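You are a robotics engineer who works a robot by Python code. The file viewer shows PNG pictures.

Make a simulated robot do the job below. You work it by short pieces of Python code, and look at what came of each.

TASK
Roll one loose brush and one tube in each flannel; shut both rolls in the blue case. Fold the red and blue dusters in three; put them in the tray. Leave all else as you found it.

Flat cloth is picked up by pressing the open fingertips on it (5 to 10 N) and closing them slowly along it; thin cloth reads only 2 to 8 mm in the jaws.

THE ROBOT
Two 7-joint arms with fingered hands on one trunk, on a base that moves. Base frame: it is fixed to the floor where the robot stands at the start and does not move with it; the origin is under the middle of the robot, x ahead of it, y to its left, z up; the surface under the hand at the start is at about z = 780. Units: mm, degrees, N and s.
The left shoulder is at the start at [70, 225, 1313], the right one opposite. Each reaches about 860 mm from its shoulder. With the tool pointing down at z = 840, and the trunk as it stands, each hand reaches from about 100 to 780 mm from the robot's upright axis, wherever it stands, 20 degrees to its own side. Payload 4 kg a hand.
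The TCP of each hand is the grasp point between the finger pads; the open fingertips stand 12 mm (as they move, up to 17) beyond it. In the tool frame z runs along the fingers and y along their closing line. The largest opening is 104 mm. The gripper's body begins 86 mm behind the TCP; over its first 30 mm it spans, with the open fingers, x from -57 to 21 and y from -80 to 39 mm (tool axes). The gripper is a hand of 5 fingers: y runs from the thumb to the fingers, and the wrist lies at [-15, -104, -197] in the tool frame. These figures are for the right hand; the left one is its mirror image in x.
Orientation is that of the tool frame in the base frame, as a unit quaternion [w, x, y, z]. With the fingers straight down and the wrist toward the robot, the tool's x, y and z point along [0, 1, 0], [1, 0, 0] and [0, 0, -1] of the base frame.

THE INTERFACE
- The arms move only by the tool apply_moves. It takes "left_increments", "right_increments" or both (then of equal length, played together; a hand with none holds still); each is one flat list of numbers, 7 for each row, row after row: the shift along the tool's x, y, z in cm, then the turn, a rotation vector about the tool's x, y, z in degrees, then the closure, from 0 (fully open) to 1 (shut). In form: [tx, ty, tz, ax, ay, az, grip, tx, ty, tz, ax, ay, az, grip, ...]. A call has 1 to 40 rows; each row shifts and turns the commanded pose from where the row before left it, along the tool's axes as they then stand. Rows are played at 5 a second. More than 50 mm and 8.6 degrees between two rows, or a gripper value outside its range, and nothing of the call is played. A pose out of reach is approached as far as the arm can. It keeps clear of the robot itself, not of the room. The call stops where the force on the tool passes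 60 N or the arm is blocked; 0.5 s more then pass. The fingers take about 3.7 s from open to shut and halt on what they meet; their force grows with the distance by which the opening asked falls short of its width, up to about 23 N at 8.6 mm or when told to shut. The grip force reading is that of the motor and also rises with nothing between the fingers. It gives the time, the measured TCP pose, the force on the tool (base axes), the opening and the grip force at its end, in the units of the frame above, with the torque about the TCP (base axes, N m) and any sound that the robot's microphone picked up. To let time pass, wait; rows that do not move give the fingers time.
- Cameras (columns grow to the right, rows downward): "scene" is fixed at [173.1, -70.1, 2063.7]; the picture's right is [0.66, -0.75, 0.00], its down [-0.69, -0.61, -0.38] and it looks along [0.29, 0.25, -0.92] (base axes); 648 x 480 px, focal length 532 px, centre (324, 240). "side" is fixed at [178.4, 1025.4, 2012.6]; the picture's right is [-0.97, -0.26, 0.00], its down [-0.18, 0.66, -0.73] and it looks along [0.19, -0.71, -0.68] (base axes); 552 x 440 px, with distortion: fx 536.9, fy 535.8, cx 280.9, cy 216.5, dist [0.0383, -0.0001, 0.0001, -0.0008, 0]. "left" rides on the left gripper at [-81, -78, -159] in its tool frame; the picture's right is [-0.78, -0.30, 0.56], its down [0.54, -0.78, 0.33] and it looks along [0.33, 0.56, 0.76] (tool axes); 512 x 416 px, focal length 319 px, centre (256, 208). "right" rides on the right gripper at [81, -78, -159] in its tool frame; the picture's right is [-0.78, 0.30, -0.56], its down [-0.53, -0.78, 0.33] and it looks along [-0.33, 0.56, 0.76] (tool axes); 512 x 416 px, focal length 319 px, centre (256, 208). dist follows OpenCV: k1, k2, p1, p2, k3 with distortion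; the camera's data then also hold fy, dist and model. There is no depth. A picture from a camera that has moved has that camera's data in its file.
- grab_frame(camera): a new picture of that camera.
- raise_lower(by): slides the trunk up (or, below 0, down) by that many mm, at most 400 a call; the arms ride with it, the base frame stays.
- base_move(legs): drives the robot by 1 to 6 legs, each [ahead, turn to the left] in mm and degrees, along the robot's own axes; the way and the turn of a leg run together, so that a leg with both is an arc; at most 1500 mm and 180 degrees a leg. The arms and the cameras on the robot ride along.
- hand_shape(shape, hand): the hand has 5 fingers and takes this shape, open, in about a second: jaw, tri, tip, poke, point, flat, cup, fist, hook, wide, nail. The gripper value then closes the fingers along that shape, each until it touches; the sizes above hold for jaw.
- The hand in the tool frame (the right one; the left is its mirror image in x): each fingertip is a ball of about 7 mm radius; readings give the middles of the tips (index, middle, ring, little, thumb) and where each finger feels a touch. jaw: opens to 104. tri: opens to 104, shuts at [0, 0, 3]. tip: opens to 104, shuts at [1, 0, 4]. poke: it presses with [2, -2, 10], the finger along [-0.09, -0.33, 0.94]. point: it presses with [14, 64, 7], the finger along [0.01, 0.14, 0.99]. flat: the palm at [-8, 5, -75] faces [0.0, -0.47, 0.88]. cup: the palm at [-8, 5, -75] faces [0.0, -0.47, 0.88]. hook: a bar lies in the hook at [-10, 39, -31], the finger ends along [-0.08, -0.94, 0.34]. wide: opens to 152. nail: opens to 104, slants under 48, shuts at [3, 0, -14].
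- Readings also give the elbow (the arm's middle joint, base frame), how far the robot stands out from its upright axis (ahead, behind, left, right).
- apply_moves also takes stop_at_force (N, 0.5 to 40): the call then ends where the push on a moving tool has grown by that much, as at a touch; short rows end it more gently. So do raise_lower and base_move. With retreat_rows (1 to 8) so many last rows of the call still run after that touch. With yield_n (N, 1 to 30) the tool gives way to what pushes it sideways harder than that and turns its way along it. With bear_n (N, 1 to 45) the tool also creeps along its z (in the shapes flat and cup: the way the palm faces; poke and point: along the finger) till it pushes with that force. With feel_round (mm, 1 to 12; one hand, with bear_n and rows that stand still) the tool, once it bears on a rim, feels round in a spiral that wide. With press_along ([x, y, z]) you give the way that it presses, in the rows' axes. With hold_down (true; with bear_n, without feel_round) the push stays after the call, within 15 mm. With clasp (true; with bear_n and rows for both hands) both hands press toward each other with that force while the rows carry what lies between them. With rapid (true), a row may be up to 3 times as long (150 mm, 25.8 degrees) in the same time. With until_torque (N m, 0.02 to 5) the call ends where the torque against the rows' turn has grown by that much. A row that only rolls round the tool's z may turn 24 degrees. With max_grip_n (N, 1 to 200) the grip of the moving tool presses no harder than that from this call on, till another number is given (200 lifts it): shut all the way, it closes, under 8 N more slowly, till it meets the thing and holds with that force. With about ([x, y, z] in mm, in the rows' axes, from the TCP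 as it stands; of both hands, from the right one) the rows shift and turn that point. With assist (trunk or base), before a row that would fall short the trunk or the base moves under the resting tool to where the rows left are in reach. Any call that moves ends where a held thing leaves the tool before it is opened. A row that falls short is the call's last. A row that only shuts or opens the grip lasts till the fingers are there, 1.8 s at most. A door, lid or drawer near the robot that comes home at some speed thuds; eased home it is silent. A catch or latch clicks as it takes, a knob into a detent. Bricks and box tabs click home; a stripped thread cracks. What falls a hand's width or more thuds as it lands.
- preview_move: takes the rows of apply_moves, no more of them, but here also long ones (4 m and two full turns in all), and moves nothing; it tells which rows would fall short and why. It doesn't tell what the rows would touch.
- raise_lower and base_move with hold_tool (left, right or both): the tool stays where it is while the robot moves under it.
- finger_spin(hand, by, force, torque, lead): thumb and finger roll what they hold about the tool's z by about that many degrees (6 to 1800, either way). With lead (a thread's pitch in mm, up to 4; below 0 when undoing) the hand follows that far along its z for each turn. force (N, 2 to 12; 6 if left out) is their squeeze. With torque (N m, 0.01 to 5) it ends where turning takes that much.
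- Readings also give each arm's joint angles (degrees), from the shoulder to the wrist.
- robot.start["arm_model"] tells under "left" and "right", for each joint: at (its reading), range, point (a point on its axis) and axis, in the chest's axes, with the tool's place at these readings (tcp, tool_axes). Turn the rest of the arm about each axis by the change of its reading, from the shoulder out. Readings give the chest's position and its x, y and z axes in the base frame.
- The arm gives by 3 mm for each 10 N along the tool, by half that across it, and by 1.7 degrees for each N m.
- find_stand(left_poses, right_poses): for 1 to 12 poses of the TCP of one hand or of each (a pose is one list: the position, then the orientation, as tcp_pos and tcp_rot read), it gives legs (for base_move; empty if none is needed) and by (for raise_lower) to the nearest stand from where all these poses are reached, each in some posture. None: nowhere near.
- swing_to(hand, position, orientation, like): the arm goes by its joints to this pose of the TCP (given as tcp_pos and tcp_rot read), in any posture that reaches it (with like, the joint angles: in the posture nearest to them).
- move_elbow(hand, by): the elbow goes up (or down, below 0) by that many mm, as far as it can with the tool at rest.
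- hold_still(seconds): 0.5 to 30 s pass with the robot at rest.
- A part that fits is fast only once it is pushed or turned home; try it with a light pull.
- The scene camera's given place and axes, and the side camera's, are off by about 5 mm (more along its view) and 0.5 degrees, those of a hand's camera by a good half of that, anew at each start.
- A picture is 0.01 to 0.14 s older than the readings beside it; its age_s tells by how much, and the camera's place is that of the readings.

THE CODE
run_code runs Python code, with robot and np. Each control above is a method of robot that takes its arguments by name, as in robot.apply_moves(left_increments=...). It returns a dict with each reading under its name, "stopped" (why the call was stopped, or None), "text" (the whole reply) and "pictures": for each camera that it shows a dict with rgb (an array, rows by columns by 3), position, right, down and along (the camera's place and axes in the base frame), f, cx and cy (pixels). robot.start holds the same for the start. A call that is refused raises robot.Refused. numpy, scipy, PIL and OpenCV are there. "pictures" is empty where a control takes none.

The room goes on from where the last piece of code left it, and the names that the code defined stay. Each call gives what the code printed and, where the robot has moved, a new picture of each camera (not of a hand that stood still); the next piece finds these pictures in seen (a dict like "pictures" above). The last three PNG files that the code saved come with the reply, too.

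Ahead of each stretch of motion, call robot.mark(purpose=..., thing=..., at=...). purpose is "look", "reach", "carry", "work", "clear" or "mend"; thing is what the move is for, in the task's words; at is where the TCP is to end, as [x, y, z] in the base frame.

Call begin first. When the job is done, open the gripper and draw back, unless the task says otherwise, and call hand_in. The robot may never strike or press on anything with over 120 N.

Request:
begin()

```text
The code runs in /workdir/runs/start0.
t: 0.0
left_tcp_pos: [337.5, 285.3, 1474.7]
left_tcp_rot: [0.001, 0.705, 0.709, -0.002]
left_wrist_force: [0.0, 0.0, 0.0]
left_wrist_torque: [0.0, 0.0, 0.0]
left_finger_gap: 103.5
left_gripper_force: 0.1
left_shape: jaw
left_fingertips: [[-6.2, 57.7, 3.0], [11.2, 59.0, 5.4], [27.8, 59.9, -0.2], [42.8, 56.9, -19.0], [-0.2, -59.2, 2.0]]
left_joint angles: [12.9, 125.7, 41.3, 109.7, 124.4, -89.7, 39.9]
left_elbow: [39.0, 485.0, 1515.0]
right_tcp_pos: [499.1, -99.7, 1130.9]
right_tcp_rot: [0.0, 0.707, 0.707, 0.0]
right_wrist_force: [0.0, 0.0, 0.0]
right_wrist_torque: [0.0, 0.0, 0.0]
right_finger_gap: 103.8
right_gripper_force: 0.0
right_shape: jaw
right_fingertips: [[6.6, 57.6, 3.2], [-10.8, 59.4, 4.1], [-27.6, 58.3, -0.4], [-42.8, 56.5, -19.0], [0.3, -59.2, 2.2]]
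right_joint angles: [101.4, 39.0, -99.8, 122.6, -121.1, 79.9, -91.9]
right_elbow: [334.0, -417.0, 1363.0]
trunk travel left (down, up): [-808.0, 132.0]
robot x, y, heading: [0.8, 0.8, 0.1]
stands out: [580.0, 270.0, 570.0, 480.0]
chest position: [0.2, 0.1, 1313.3]
chest axes: [[1.0, 0.0, -0.0001], [0.0, 1.0, -0.0001], [0.0001, 0.0001, 1.0]]
at 0 s; pictures: scene, right, left, side
```

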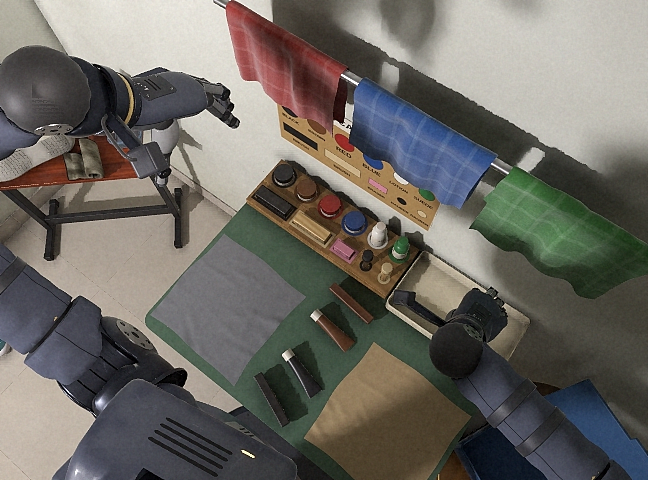

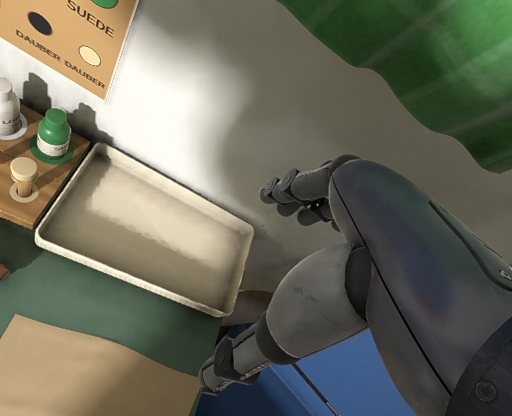

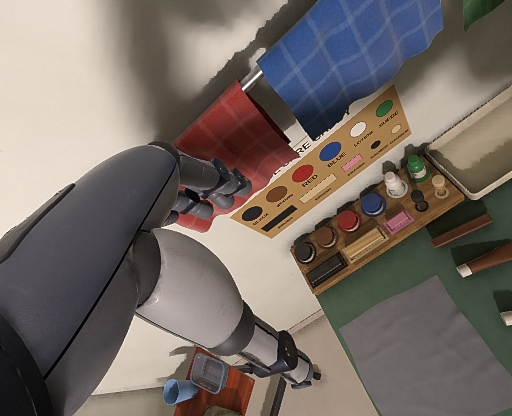

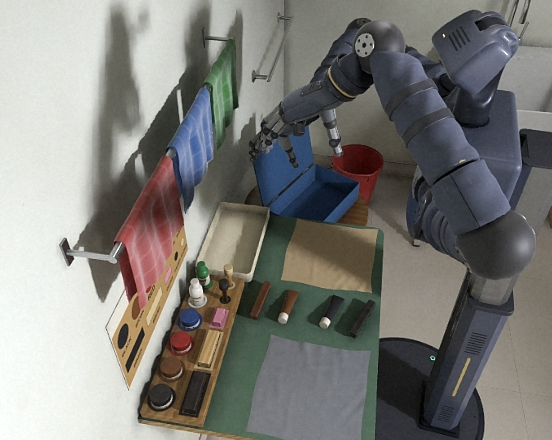

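```python
import numpy as np, cv2, json
from PIL import Image
S=robot.start
print(S.keys())
for k,v in S['pictures'].items():
    print(k,{a:(b if a!='rgb' else b.shape) for a,b in v.items()})
print(json.dumps(S['arm_model'])[:3000])
def save(img,name,scale=2,box=None):
    im=img if isinstance(img,np.ndarray) else img['rgb']
    if box: im=im[box[1]:box[3],box[0]:box[2]]
    im=cv2.resize(im,None,fx=scale,fy=scale,interpolation=cv2.INTER_CUBIC)
    Image.fromarray(im).save(name)
save(S['pictures']['scene'],'scene.png',2.5)
save(S['pictures']['side'],'side.png',2.5)
```

```text
dict_keys(['stopped', 'text', 't', 'left_tcp_pos', 'left_tcp_rot', 'left_wrist_force', 'left_wrist_torque', 'left_finger_gap', 'left_gripper_force', 'left_shape', 'left_fingertips', 'left_joint angles', 'left_elbow', 'right_tcp_pos', 'right_tcp_rot', 'right_wrist_force', 'right_wrist_torque', 'right_finger_gap', 'right_gripper_force', 'right_shape', 'right_fingertips', 'right_joint angles', 'right_elbow', 'trunk travel left (down, up)', 'robot x, y, heading', 'stands out', 'chest position', 'chest axes', 'pictures', 'arm_model'])
scene {'position': array([ 173.1,  -70.1, 2063.7]), 'right': array([ 0.6619, -0.7496,  0.    ]), 'down': array([-0.6919, -0.6109, -0.3848]), 'along': array([ 0.2884,  0.2547, -0.923 ]), 'f': 532.4, 'cx': 324.0, 'cy': 240.0, 'age_s': 0.07, 'rgb': (480, 648, 3)}
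right {'position': array([ 420.9,  -19.5, 1290.3]), 'right': array([ 0.2953, -0.7776,  0.5551]), 'down': array([-0.7774, -0.5333, -0.3335]), 'along': array([ 0.5554, -0.3331, -0.762 ]), 'f': 318.7, 'cx': 256.0, 'cy': 208.0, 'age_s': 0.045, 'rgb': (416, 512, 3)}
left {'position': array([ 260.2,  205.7, 1632.6]), 'right': array([-0.294 , -0.7784, -0.5547]), 'down': array([-0.7796,  0.5311, -0.332 ]), 'along': array([ 0.5531,  0.3349, -0.763 ]), 'f': 318.7, 'cx': 256.0, 'cy': 208.0, 'age_s': 0.038, 'rgb': (416, 512, 3)}
side {'position': array([ 178.4, 1025.4, 2012.6]), 'right': array([-0.9663, -0.2574,  0.    ]), 'down': array([-0.1752,  0.6579, -0.7324]), 'along': array([ 0.1885, -0.7077, -0.6809]), 'f': 536.9, 'cx': 280.9, 'cy': 216.5, 'fy': 535.8, 'dist': array([ 0.0383, -0.0001,  0.0001, -0.0008,  0.    ]), 'model': 'radial', 'age_s': 0.079, 'rgb': (440, 552, 3)}
{"left": {"at": [12.9, 125.72, 41.34, 109.72, 124.37, -89.65, 39.9], "range": [[-66.0, 170.0], [-23.0, 147.0], [-147.0, 147.0], [2.0, 144.0], [-164.0, 164.0], [-115.0, 115.0], [-172.0, 172.0]], "point": [[69.8, 154.9, 0.1], [69.8, 224.9, 0.1], [56.9, 305.3, 56.4], [39.0, 485.1, 201.7], [102.2, 434.6, 262.5], [232.9, 300.3, 359.0], [266.0, 300.3, 315.0]], "axis": [[0.0, -1.0, -0.0001], [0.9747, 0.0, 0.2233], [0.1304, -0.8119, -0.5691], [0.78, 0.4383, -0.4466], [-0.6201, 0.637, -0.4578], [-0.5096, -0.7708, -0.3823], [-0.6002, 0.0001, 0.7998]], "slides": [false, false, false, false, false, false, false], "tcp": [337.1, 285.1, 161.6], "tool_axes": [[-0.0045, 1.0, -0.0035], [1.0, 0.0045, -0.002], [-0.002, -0.0035, -1.0]]}, "right": {"at": [101.44, 39.02, -99.79, 122.56, -121.13, 79.95, -91.86], "range": [[-66.0, 170.0], [-23.0, 147.0], [-147.0, 147.0], [2.0, 144.0], [-164.0, 164.0], [-115.0, 115.0], [-172.0, 172.0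]], "point": [[69.8, -155.1, 0.1], [69.8, -225.1, 0.1], [145.2, -287.4, 15.3], [333.9, -417.5, 50.0], [366.7, -322.3, 40.3], [394.3, -114.8, 15.1], [427.4, -114.8, -28.8]], "axis": [[0.0, -1.0, -0.0001], [0.1984, 0.0001, -0.9801], [0.7615, -0.6296, 0.1541], [-0.0906, 0.132, 0.9871], [0.1312, 0.9841, -0.1196], [-0.7982, 0.0333, -0.6014], [0.6018, 0.0001, -0.7987]], "slides": [false, false, false, false, false, false, false], "tcp": [498.8, -99.8, -182.1], "tool_axes": [[0.0007, 1.0, 0.0006], [1.0, -0.0007, 0.0], [0.0, 0.0006, -1.0]]}}
at 0 s; pictures: scene.png, side.png
```

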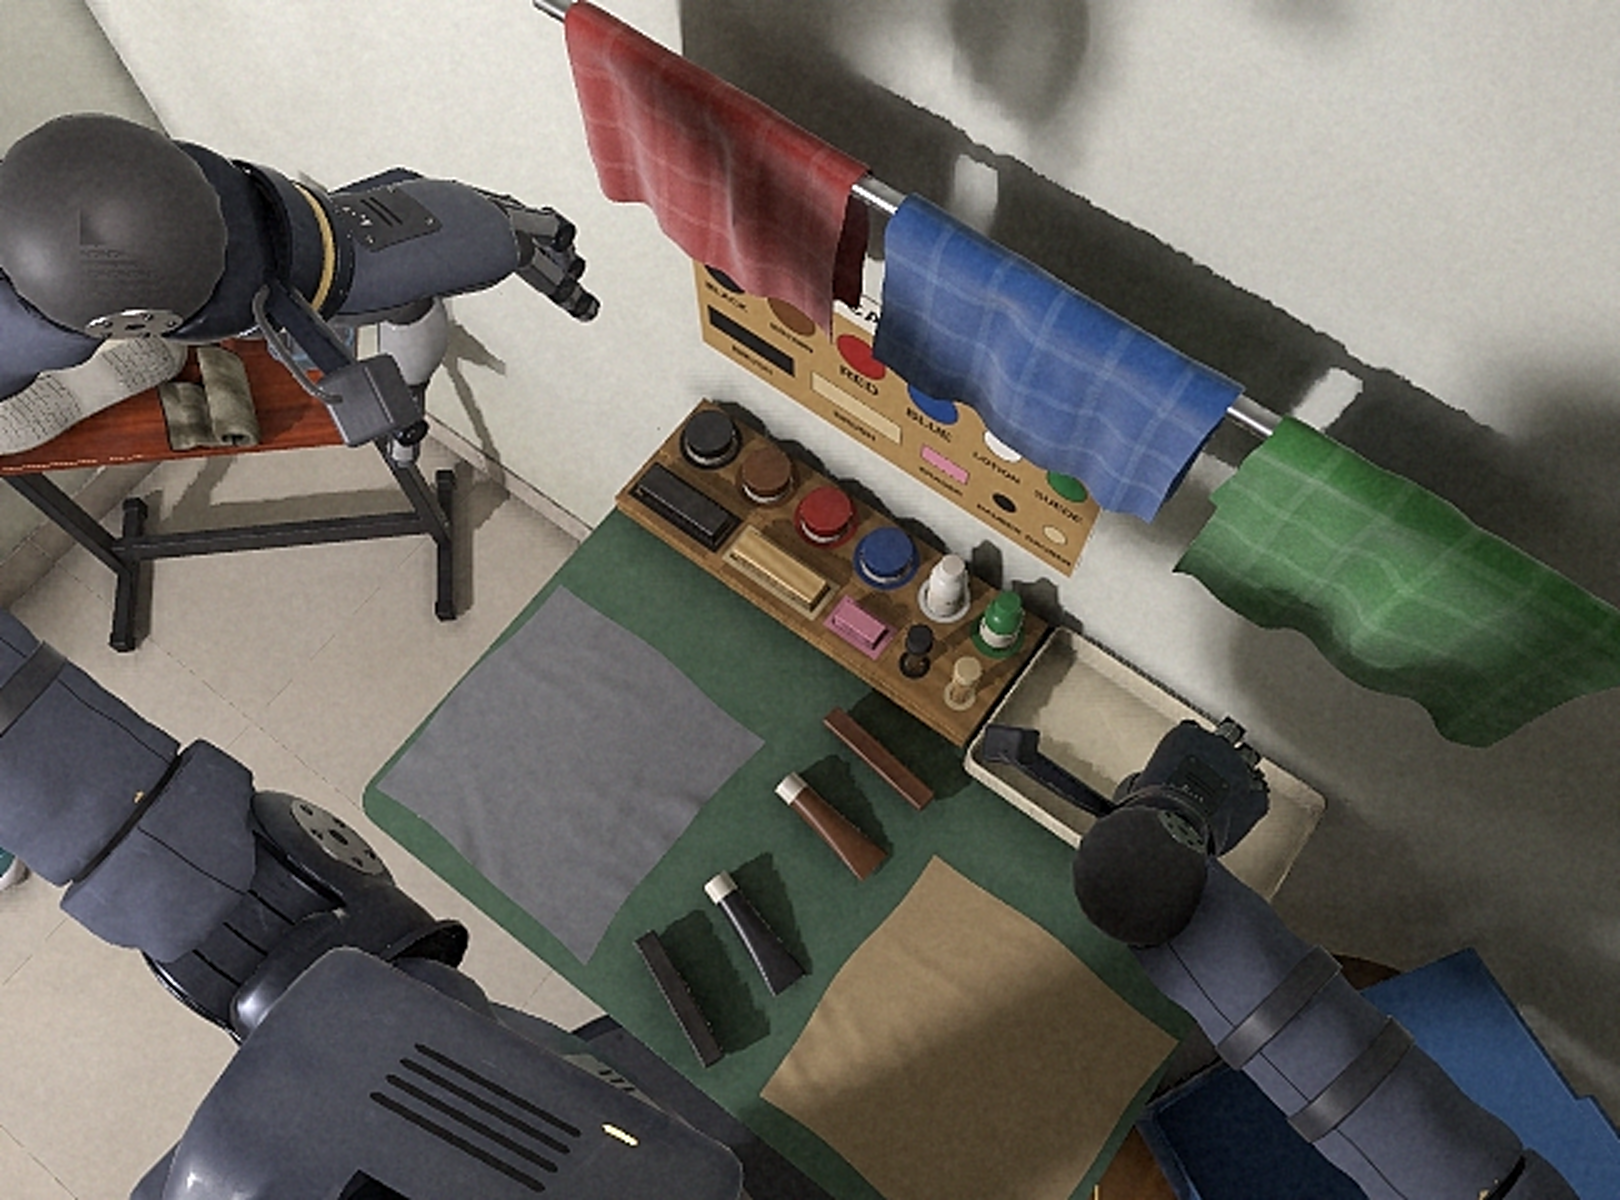

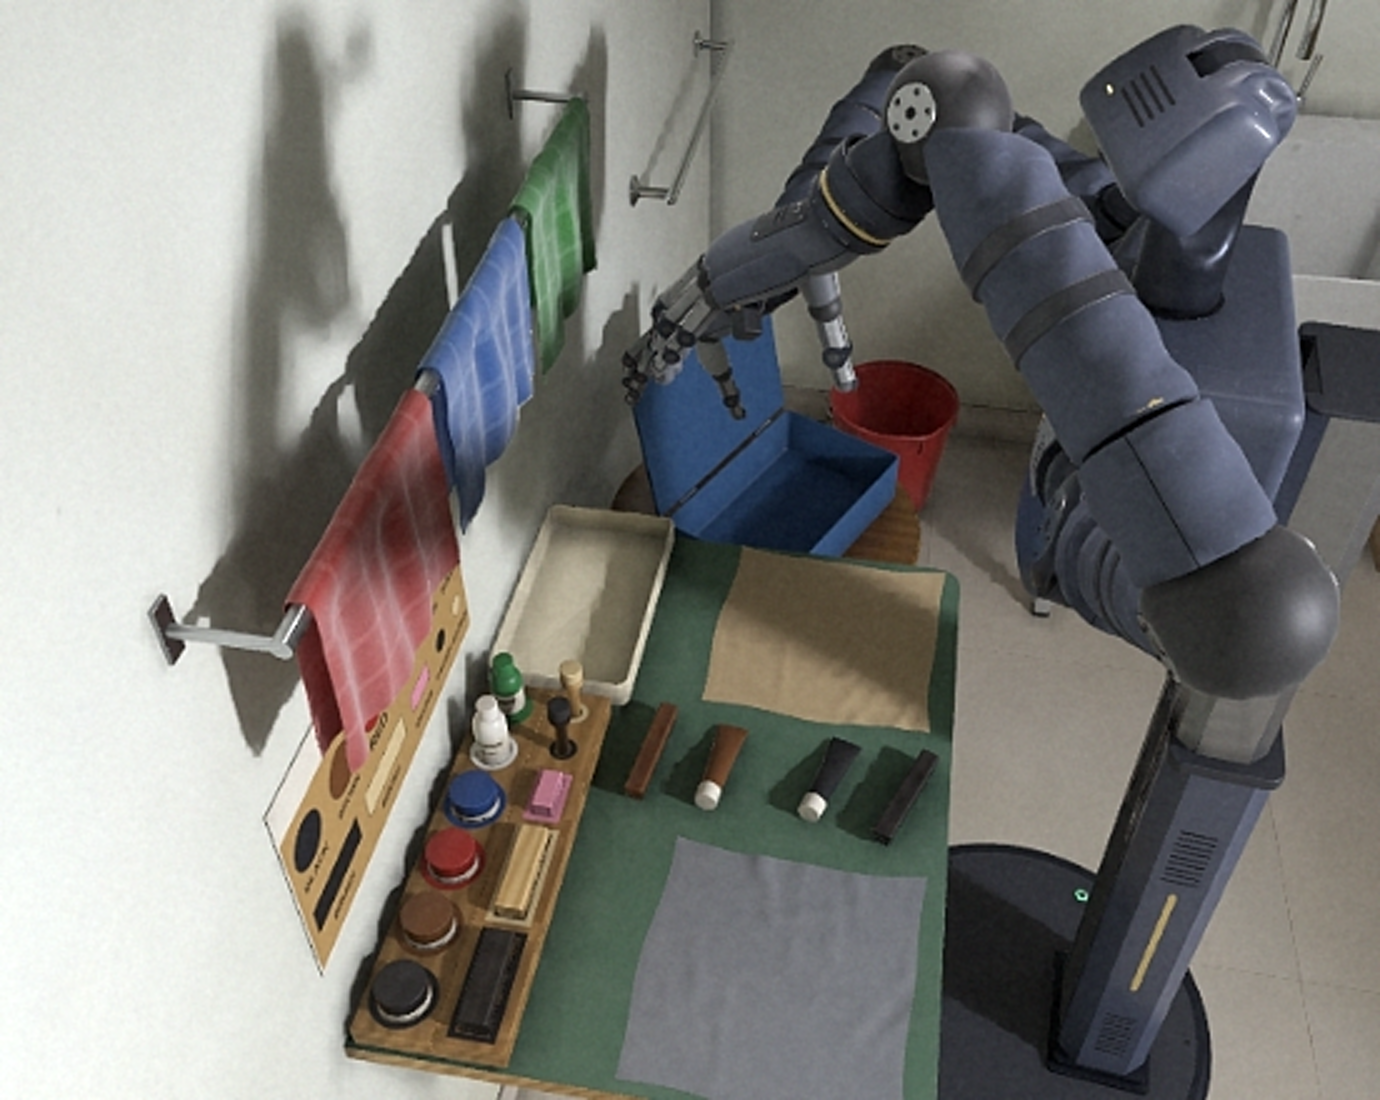

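```python
from scipy.spatial.transform import Rotation as Rot
np.set_printoptions(precision=1,suppress=True,linewidth=160)
def ray(c,u,v):
    if 'dist' in c and c['dist'] is not None:
        K=np.array([[c['f'],0,c['cx']],[0,c.get('fy',c['f']),c['cy']],[0,0,1]])
        p=cv2.undistortPoints(np.array([[[u,v]]],float),K,np.array(c['dist']))[0,0]
    else: p=((u-c['cx'])/c['f'],(v-c['cy'])/c['f'])
    d=np.array(c['along'])+p[0]*np.array(c['right'])+p[1]*np.array(c['down'])
    return np.array(c['position'],float),d/np.linalg.norm(d)
def atz(c,u,v,z):
    o,d=ray(c,u,v); return o+d*(z-o[2])/d[2]
def atx(c,u,v,x):
    o,d=ray(c,u,v); return o+d*(x-o[0])/d[0]
def proj(c,P):
    P=np.atleast_2d(np.array(P,float))-np.array(c['position'])
    x=P@np.array(c['right']);y=P@np.array(c['down']);z=P@np.array(c['along'])
    x=x/z;y=y/z
    if 'dist' in c and c['dist'] is not None:
        k1,k2,p1,p2,k3=c['dist'];r2=x*x+y*y
        g=1+k1*r2+k2*r2**2+k3*r2**3
        x,y=x*g+2*p1*x*y+p2*(r2+2*x*x),y*g+p1*(r2+2*y*y)+2*p2*x*y
    return np.stack([c['cx']+c['f']*x,c['cy']+c.get('fy',c['f'])*y],1)
def tri(*obs):
    A=np.zeros((3,3));b=np.zeros(3);R=[]
    for c,u,v in obs:
        o,d=ray(c,u,v);M=np.eye(3)-np.outer(d,d);A+=M;b+=M@o;R.append((o,M))
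    P=np.linalg.solve(A,b)
    return P,[round(float(np.linalg.norm(M@(P-o))),1) for o,M in R]
P0=S['pictures'];sc=P0['scene'];sd=P0['side']
def T2(a,b,s=2.5): return tri((sc,(a[0]+.5)/s-.5,(a[1]+.5)/s-.5),(sd,(b[0]+.5)/s-.5,(b[1]+.5)/s-.5))
for n,a,b in [('grey far right',(765,742),(678,838)),('grey near right',(586,966),(926,878)),('grey far left',(560,586),(617,1078)),
 ('tan far left',(935,855),(703,700)),('tan near left',(761,1096),(929,731)),('tan far right',(1177,1043),(742,548)),
 ('brown cap',(790,788),(708,795)),('black cap',(720,887),(812,806)),('tray nl',(966,765),(628,697)),('tray fr',(1325,800),(553,508)),
 ('red rail l',(575,5),(295,603)),('red rail r',(865,175),(420,392)),('blue rail l',(905,197),(425,370)),('blue rail r',(1240,388),(515,220)),('green l',(1283,420),(520,207)),
 ('red bot l',(606,198),(358,772)),('red bot r',(830,338),(460,560)),('blue bot l',(875,355),(466,530)),('blue bot r',(1150,520),(533,400)),
 ('board corner',(1072,575),(468,625)),('board corner l',(703,342),(322,972))]:
    print(n,*T2(a,b))
def ortho(c,z,x0,x1,y0,y1,res=1.0,grid=50,name=None):
    # top view: up = +x, left = +y
    xs=np.arange(x1,x0,-res);ys=np.arange(y1,y0,-res)
    X,Y=np.meshgrid(xs,ys,indexing='ij')
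    uv=proj(c,np.stack([X.ravel(),Y.ravel(),np.full(X.size,z)],1)).astype(np.float32)
    im=cv2.remap(c['rgb'],uv[:,0].reshape(X.shape),uv[:,1].reshape(X.shape),cv2.INTER_CUBIC)
    im=np.ascontiguousarray(im)
    if grid:
        ov=im.copy()
        for x in range(int(np.ceil(x0/grid)*grid),int(x1),grid):
            r=int(round((x1-x)/res));cv2.line(ov,(0,r),(im.shape[1],r),(255,255,0),1);cv2.putText(im,str(x),(2,r-2),0,0.45,(255,255,0),1);cv2.putText(ov,str(x),(2,r-2),0,0.45,(255,255,0),1)
        for y in range(int(np.ceil(y0/grid)*grid),int(y1),grid):
            r=int(round((y1-y)/res));cv2.line(ov,(r,0),(r,im.shape[0]),(255,255,0),1);cv2.putText(im,str(y),(r+2,12),0,0.45,(255,255,0),1);cv2.putText(ov,str(y),(r+2,12),0,0.45,(255,255,0),1)
        im=cv2.addWeighted(im,0.7,ov,0.3,0)
    if name: Image.fromarray(im).save(name)
    return im
ortho(sc,780,100,800,-600,650,0.8,name='o1.png');ortho(sd,780,100,800,-600,650,0.8,name='o2.png');
```

```text
grey far right [424.7 214.9 789.2] [2.6, 2.6]
grey near right [156.6 194.9 787.8] [0.1, 0.1]
grey far left [407.2 486.3 793.7] [2.8, 2.8]
tan far left [449.8  17.1 785.6] [2.9, 2.9]
tan near left [180.5  -3.7 786.8] [0.0, 0.0]
tan far right [ 466.8 -259.   778.9] [0.5, 0.5]
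brown cap [404.3 162.5 803.9] [1.8, 1.8]
black cap [290.2 148.2 804.8] [1.1, 1.1]
tray nl [533.3  49.2 802.8] [3.7, 3.7]
tray fr [ 726.3 -230.2  819.3] [5.3, 5.3]
red rail l [ 590.   509.6 1401.9] [5.9, 5.9]
red rail r [ 609.1  275.9 1399.5] [8.1, 8.1]
blue rail l [ 615.7  247.6 1398. ] [6.2, 6.2]
blue rail r [ 631.7   14.1 1402. ] [9.6, 9.6]
green l [ 636.6  -15.6 1396.9] [7.4, 7.4]
red bot l [ 580.4  506.3 1223.9] [4.4, 4.4]
red bot r [ 592.6  286.2 1232.7] [6.1, 6.1]
blue bot l [ 601.9  251.2 1234.3] [6.6, 6.6]
blue bot r [ 632.3   25.  1208.7] [13.3, 13.3]
board corner [710.3  79.9 911.1] [5.7, 5.7]
board corner l [667.4 515.3 918.3] [4.1, 4.1]
at 0 s; pictures: o1.png, o2.png
```

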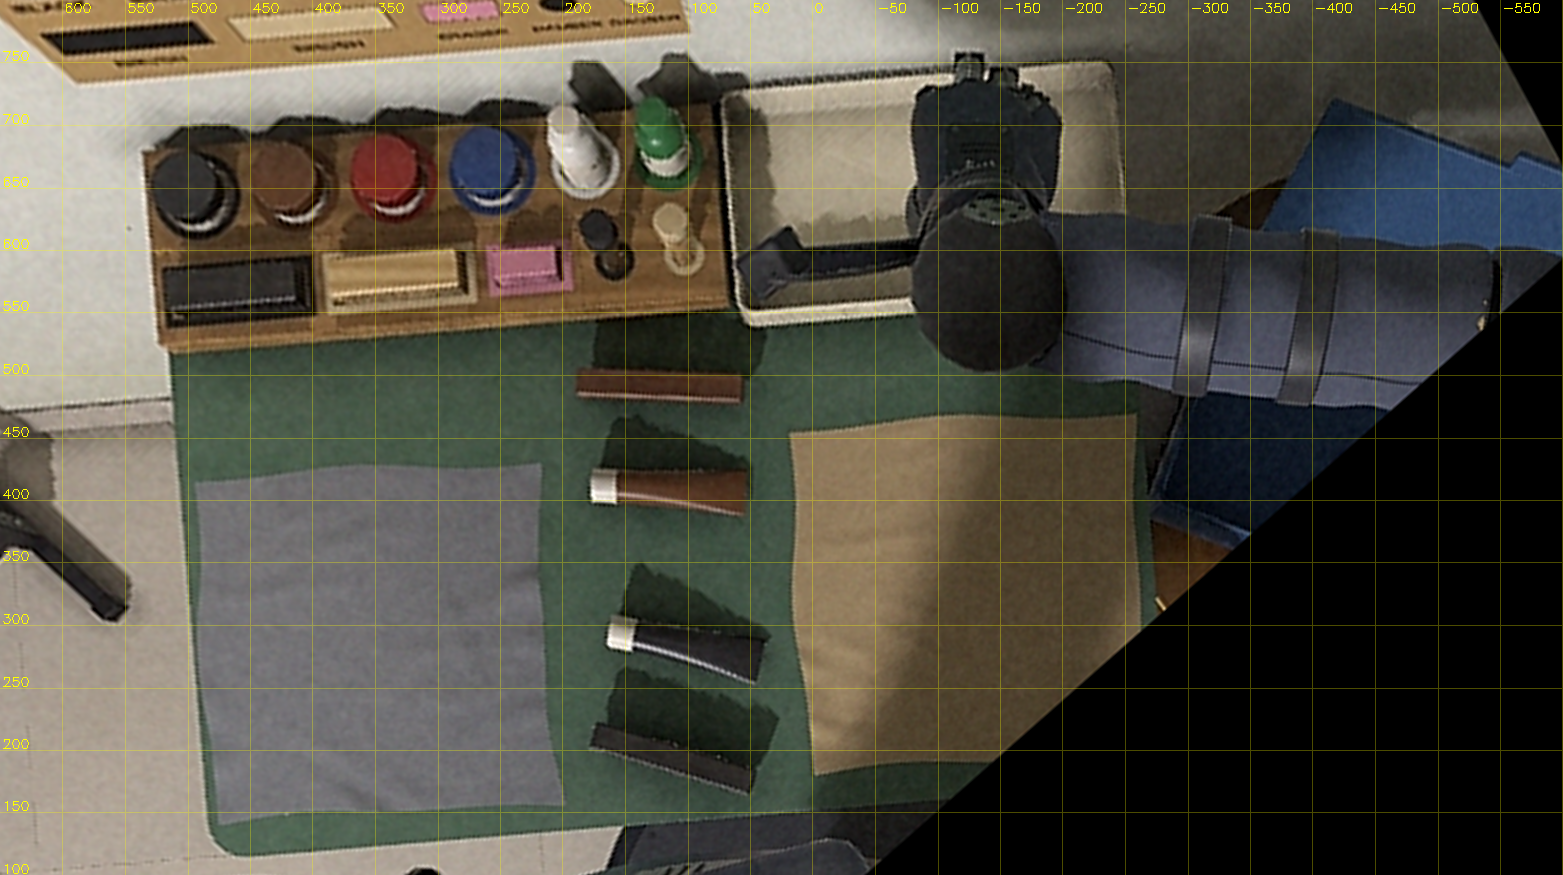

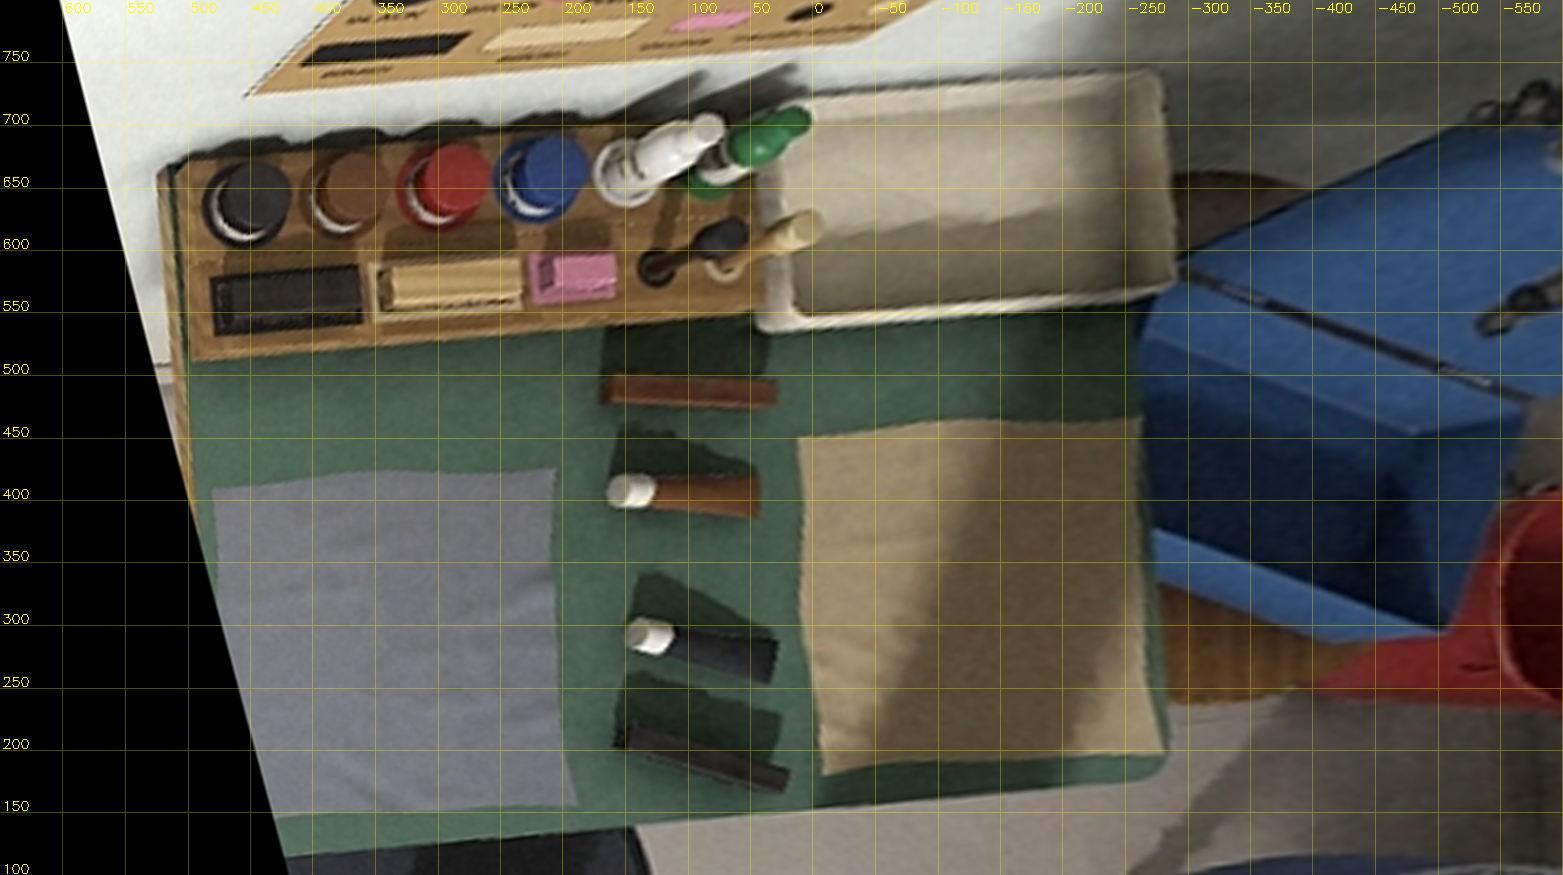

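```python
def grab(cam,n=6):
    fr=[]
    for i in range(n):
        r=robot.grab_frame(camera=cam)
        p=r['pictures'][cam] if 'pictures' in r else r
        fr.append(p['rgb'].astype(np.float32))
    p=dict(p);p['rgb']=np.clip(np.mean(fr,0)+.5,0,255).astype(np.uint8)
    return p
def gam(im,g=0.65): return (255*(im/255.)**g).astype(np.uint8)
A0={k:grab(k) for k in ['scene','side','left','right']}
save(gam(A0['scene']['rgb']),'a.png',7,(240,265,400,440))
save(gam(A0['side']['rgb']),'b.png',7,(230,110,400,250))
save(gam(A0['side']['rgb']),'c.png',8,(230,260,400,350))
```

```text
at 0 s; pictures: a.png, b.png, c.png
```

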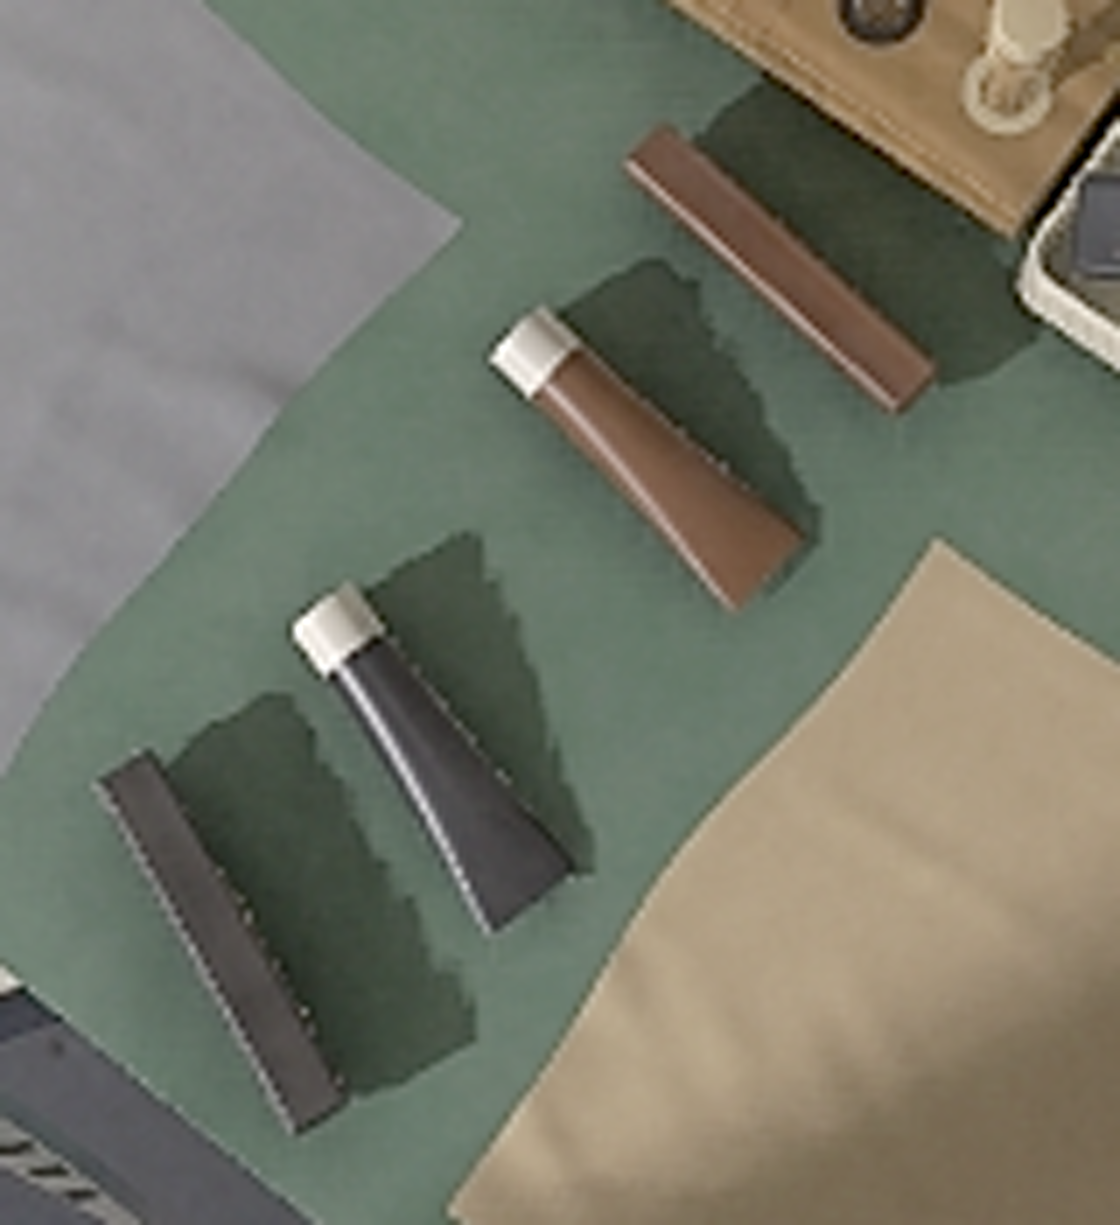

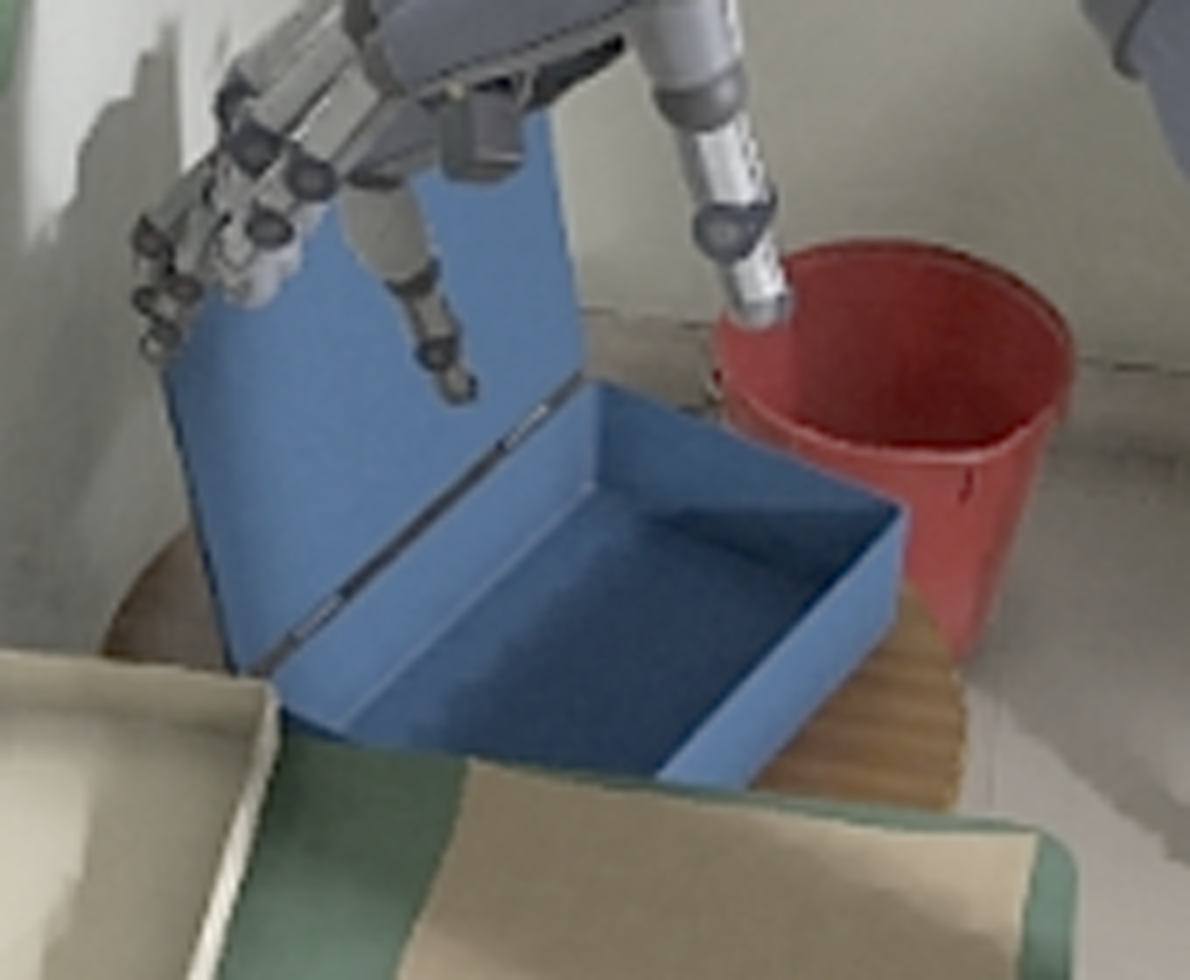

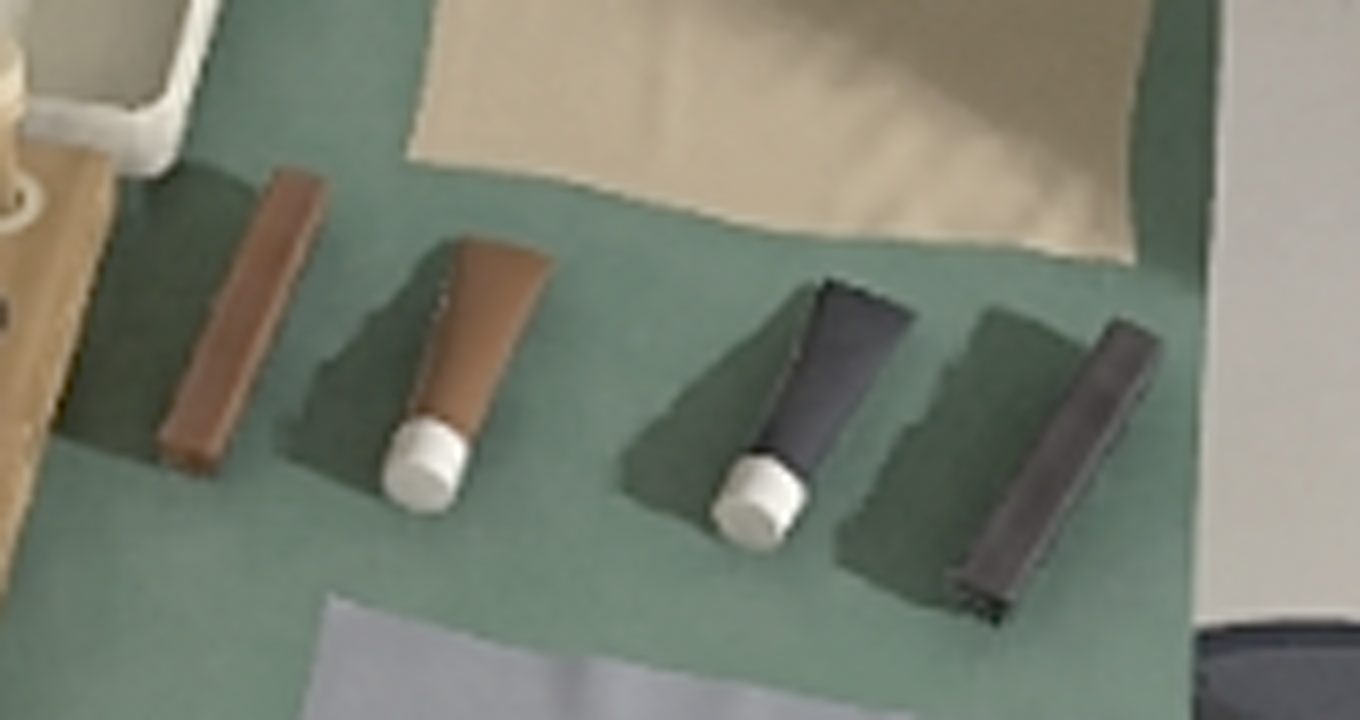

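```python
save(gam(A0['right']['rgb'],.8),'a.png',2.8)
save(gam(A0['left']['rgb'],.8),'b.png',2.8)
save(gam(A0['scene']['rgb']),'c.png',6,(420,340,648,480))
```

```text
at 0 s; pictures: a.png, b.png, c.png
```

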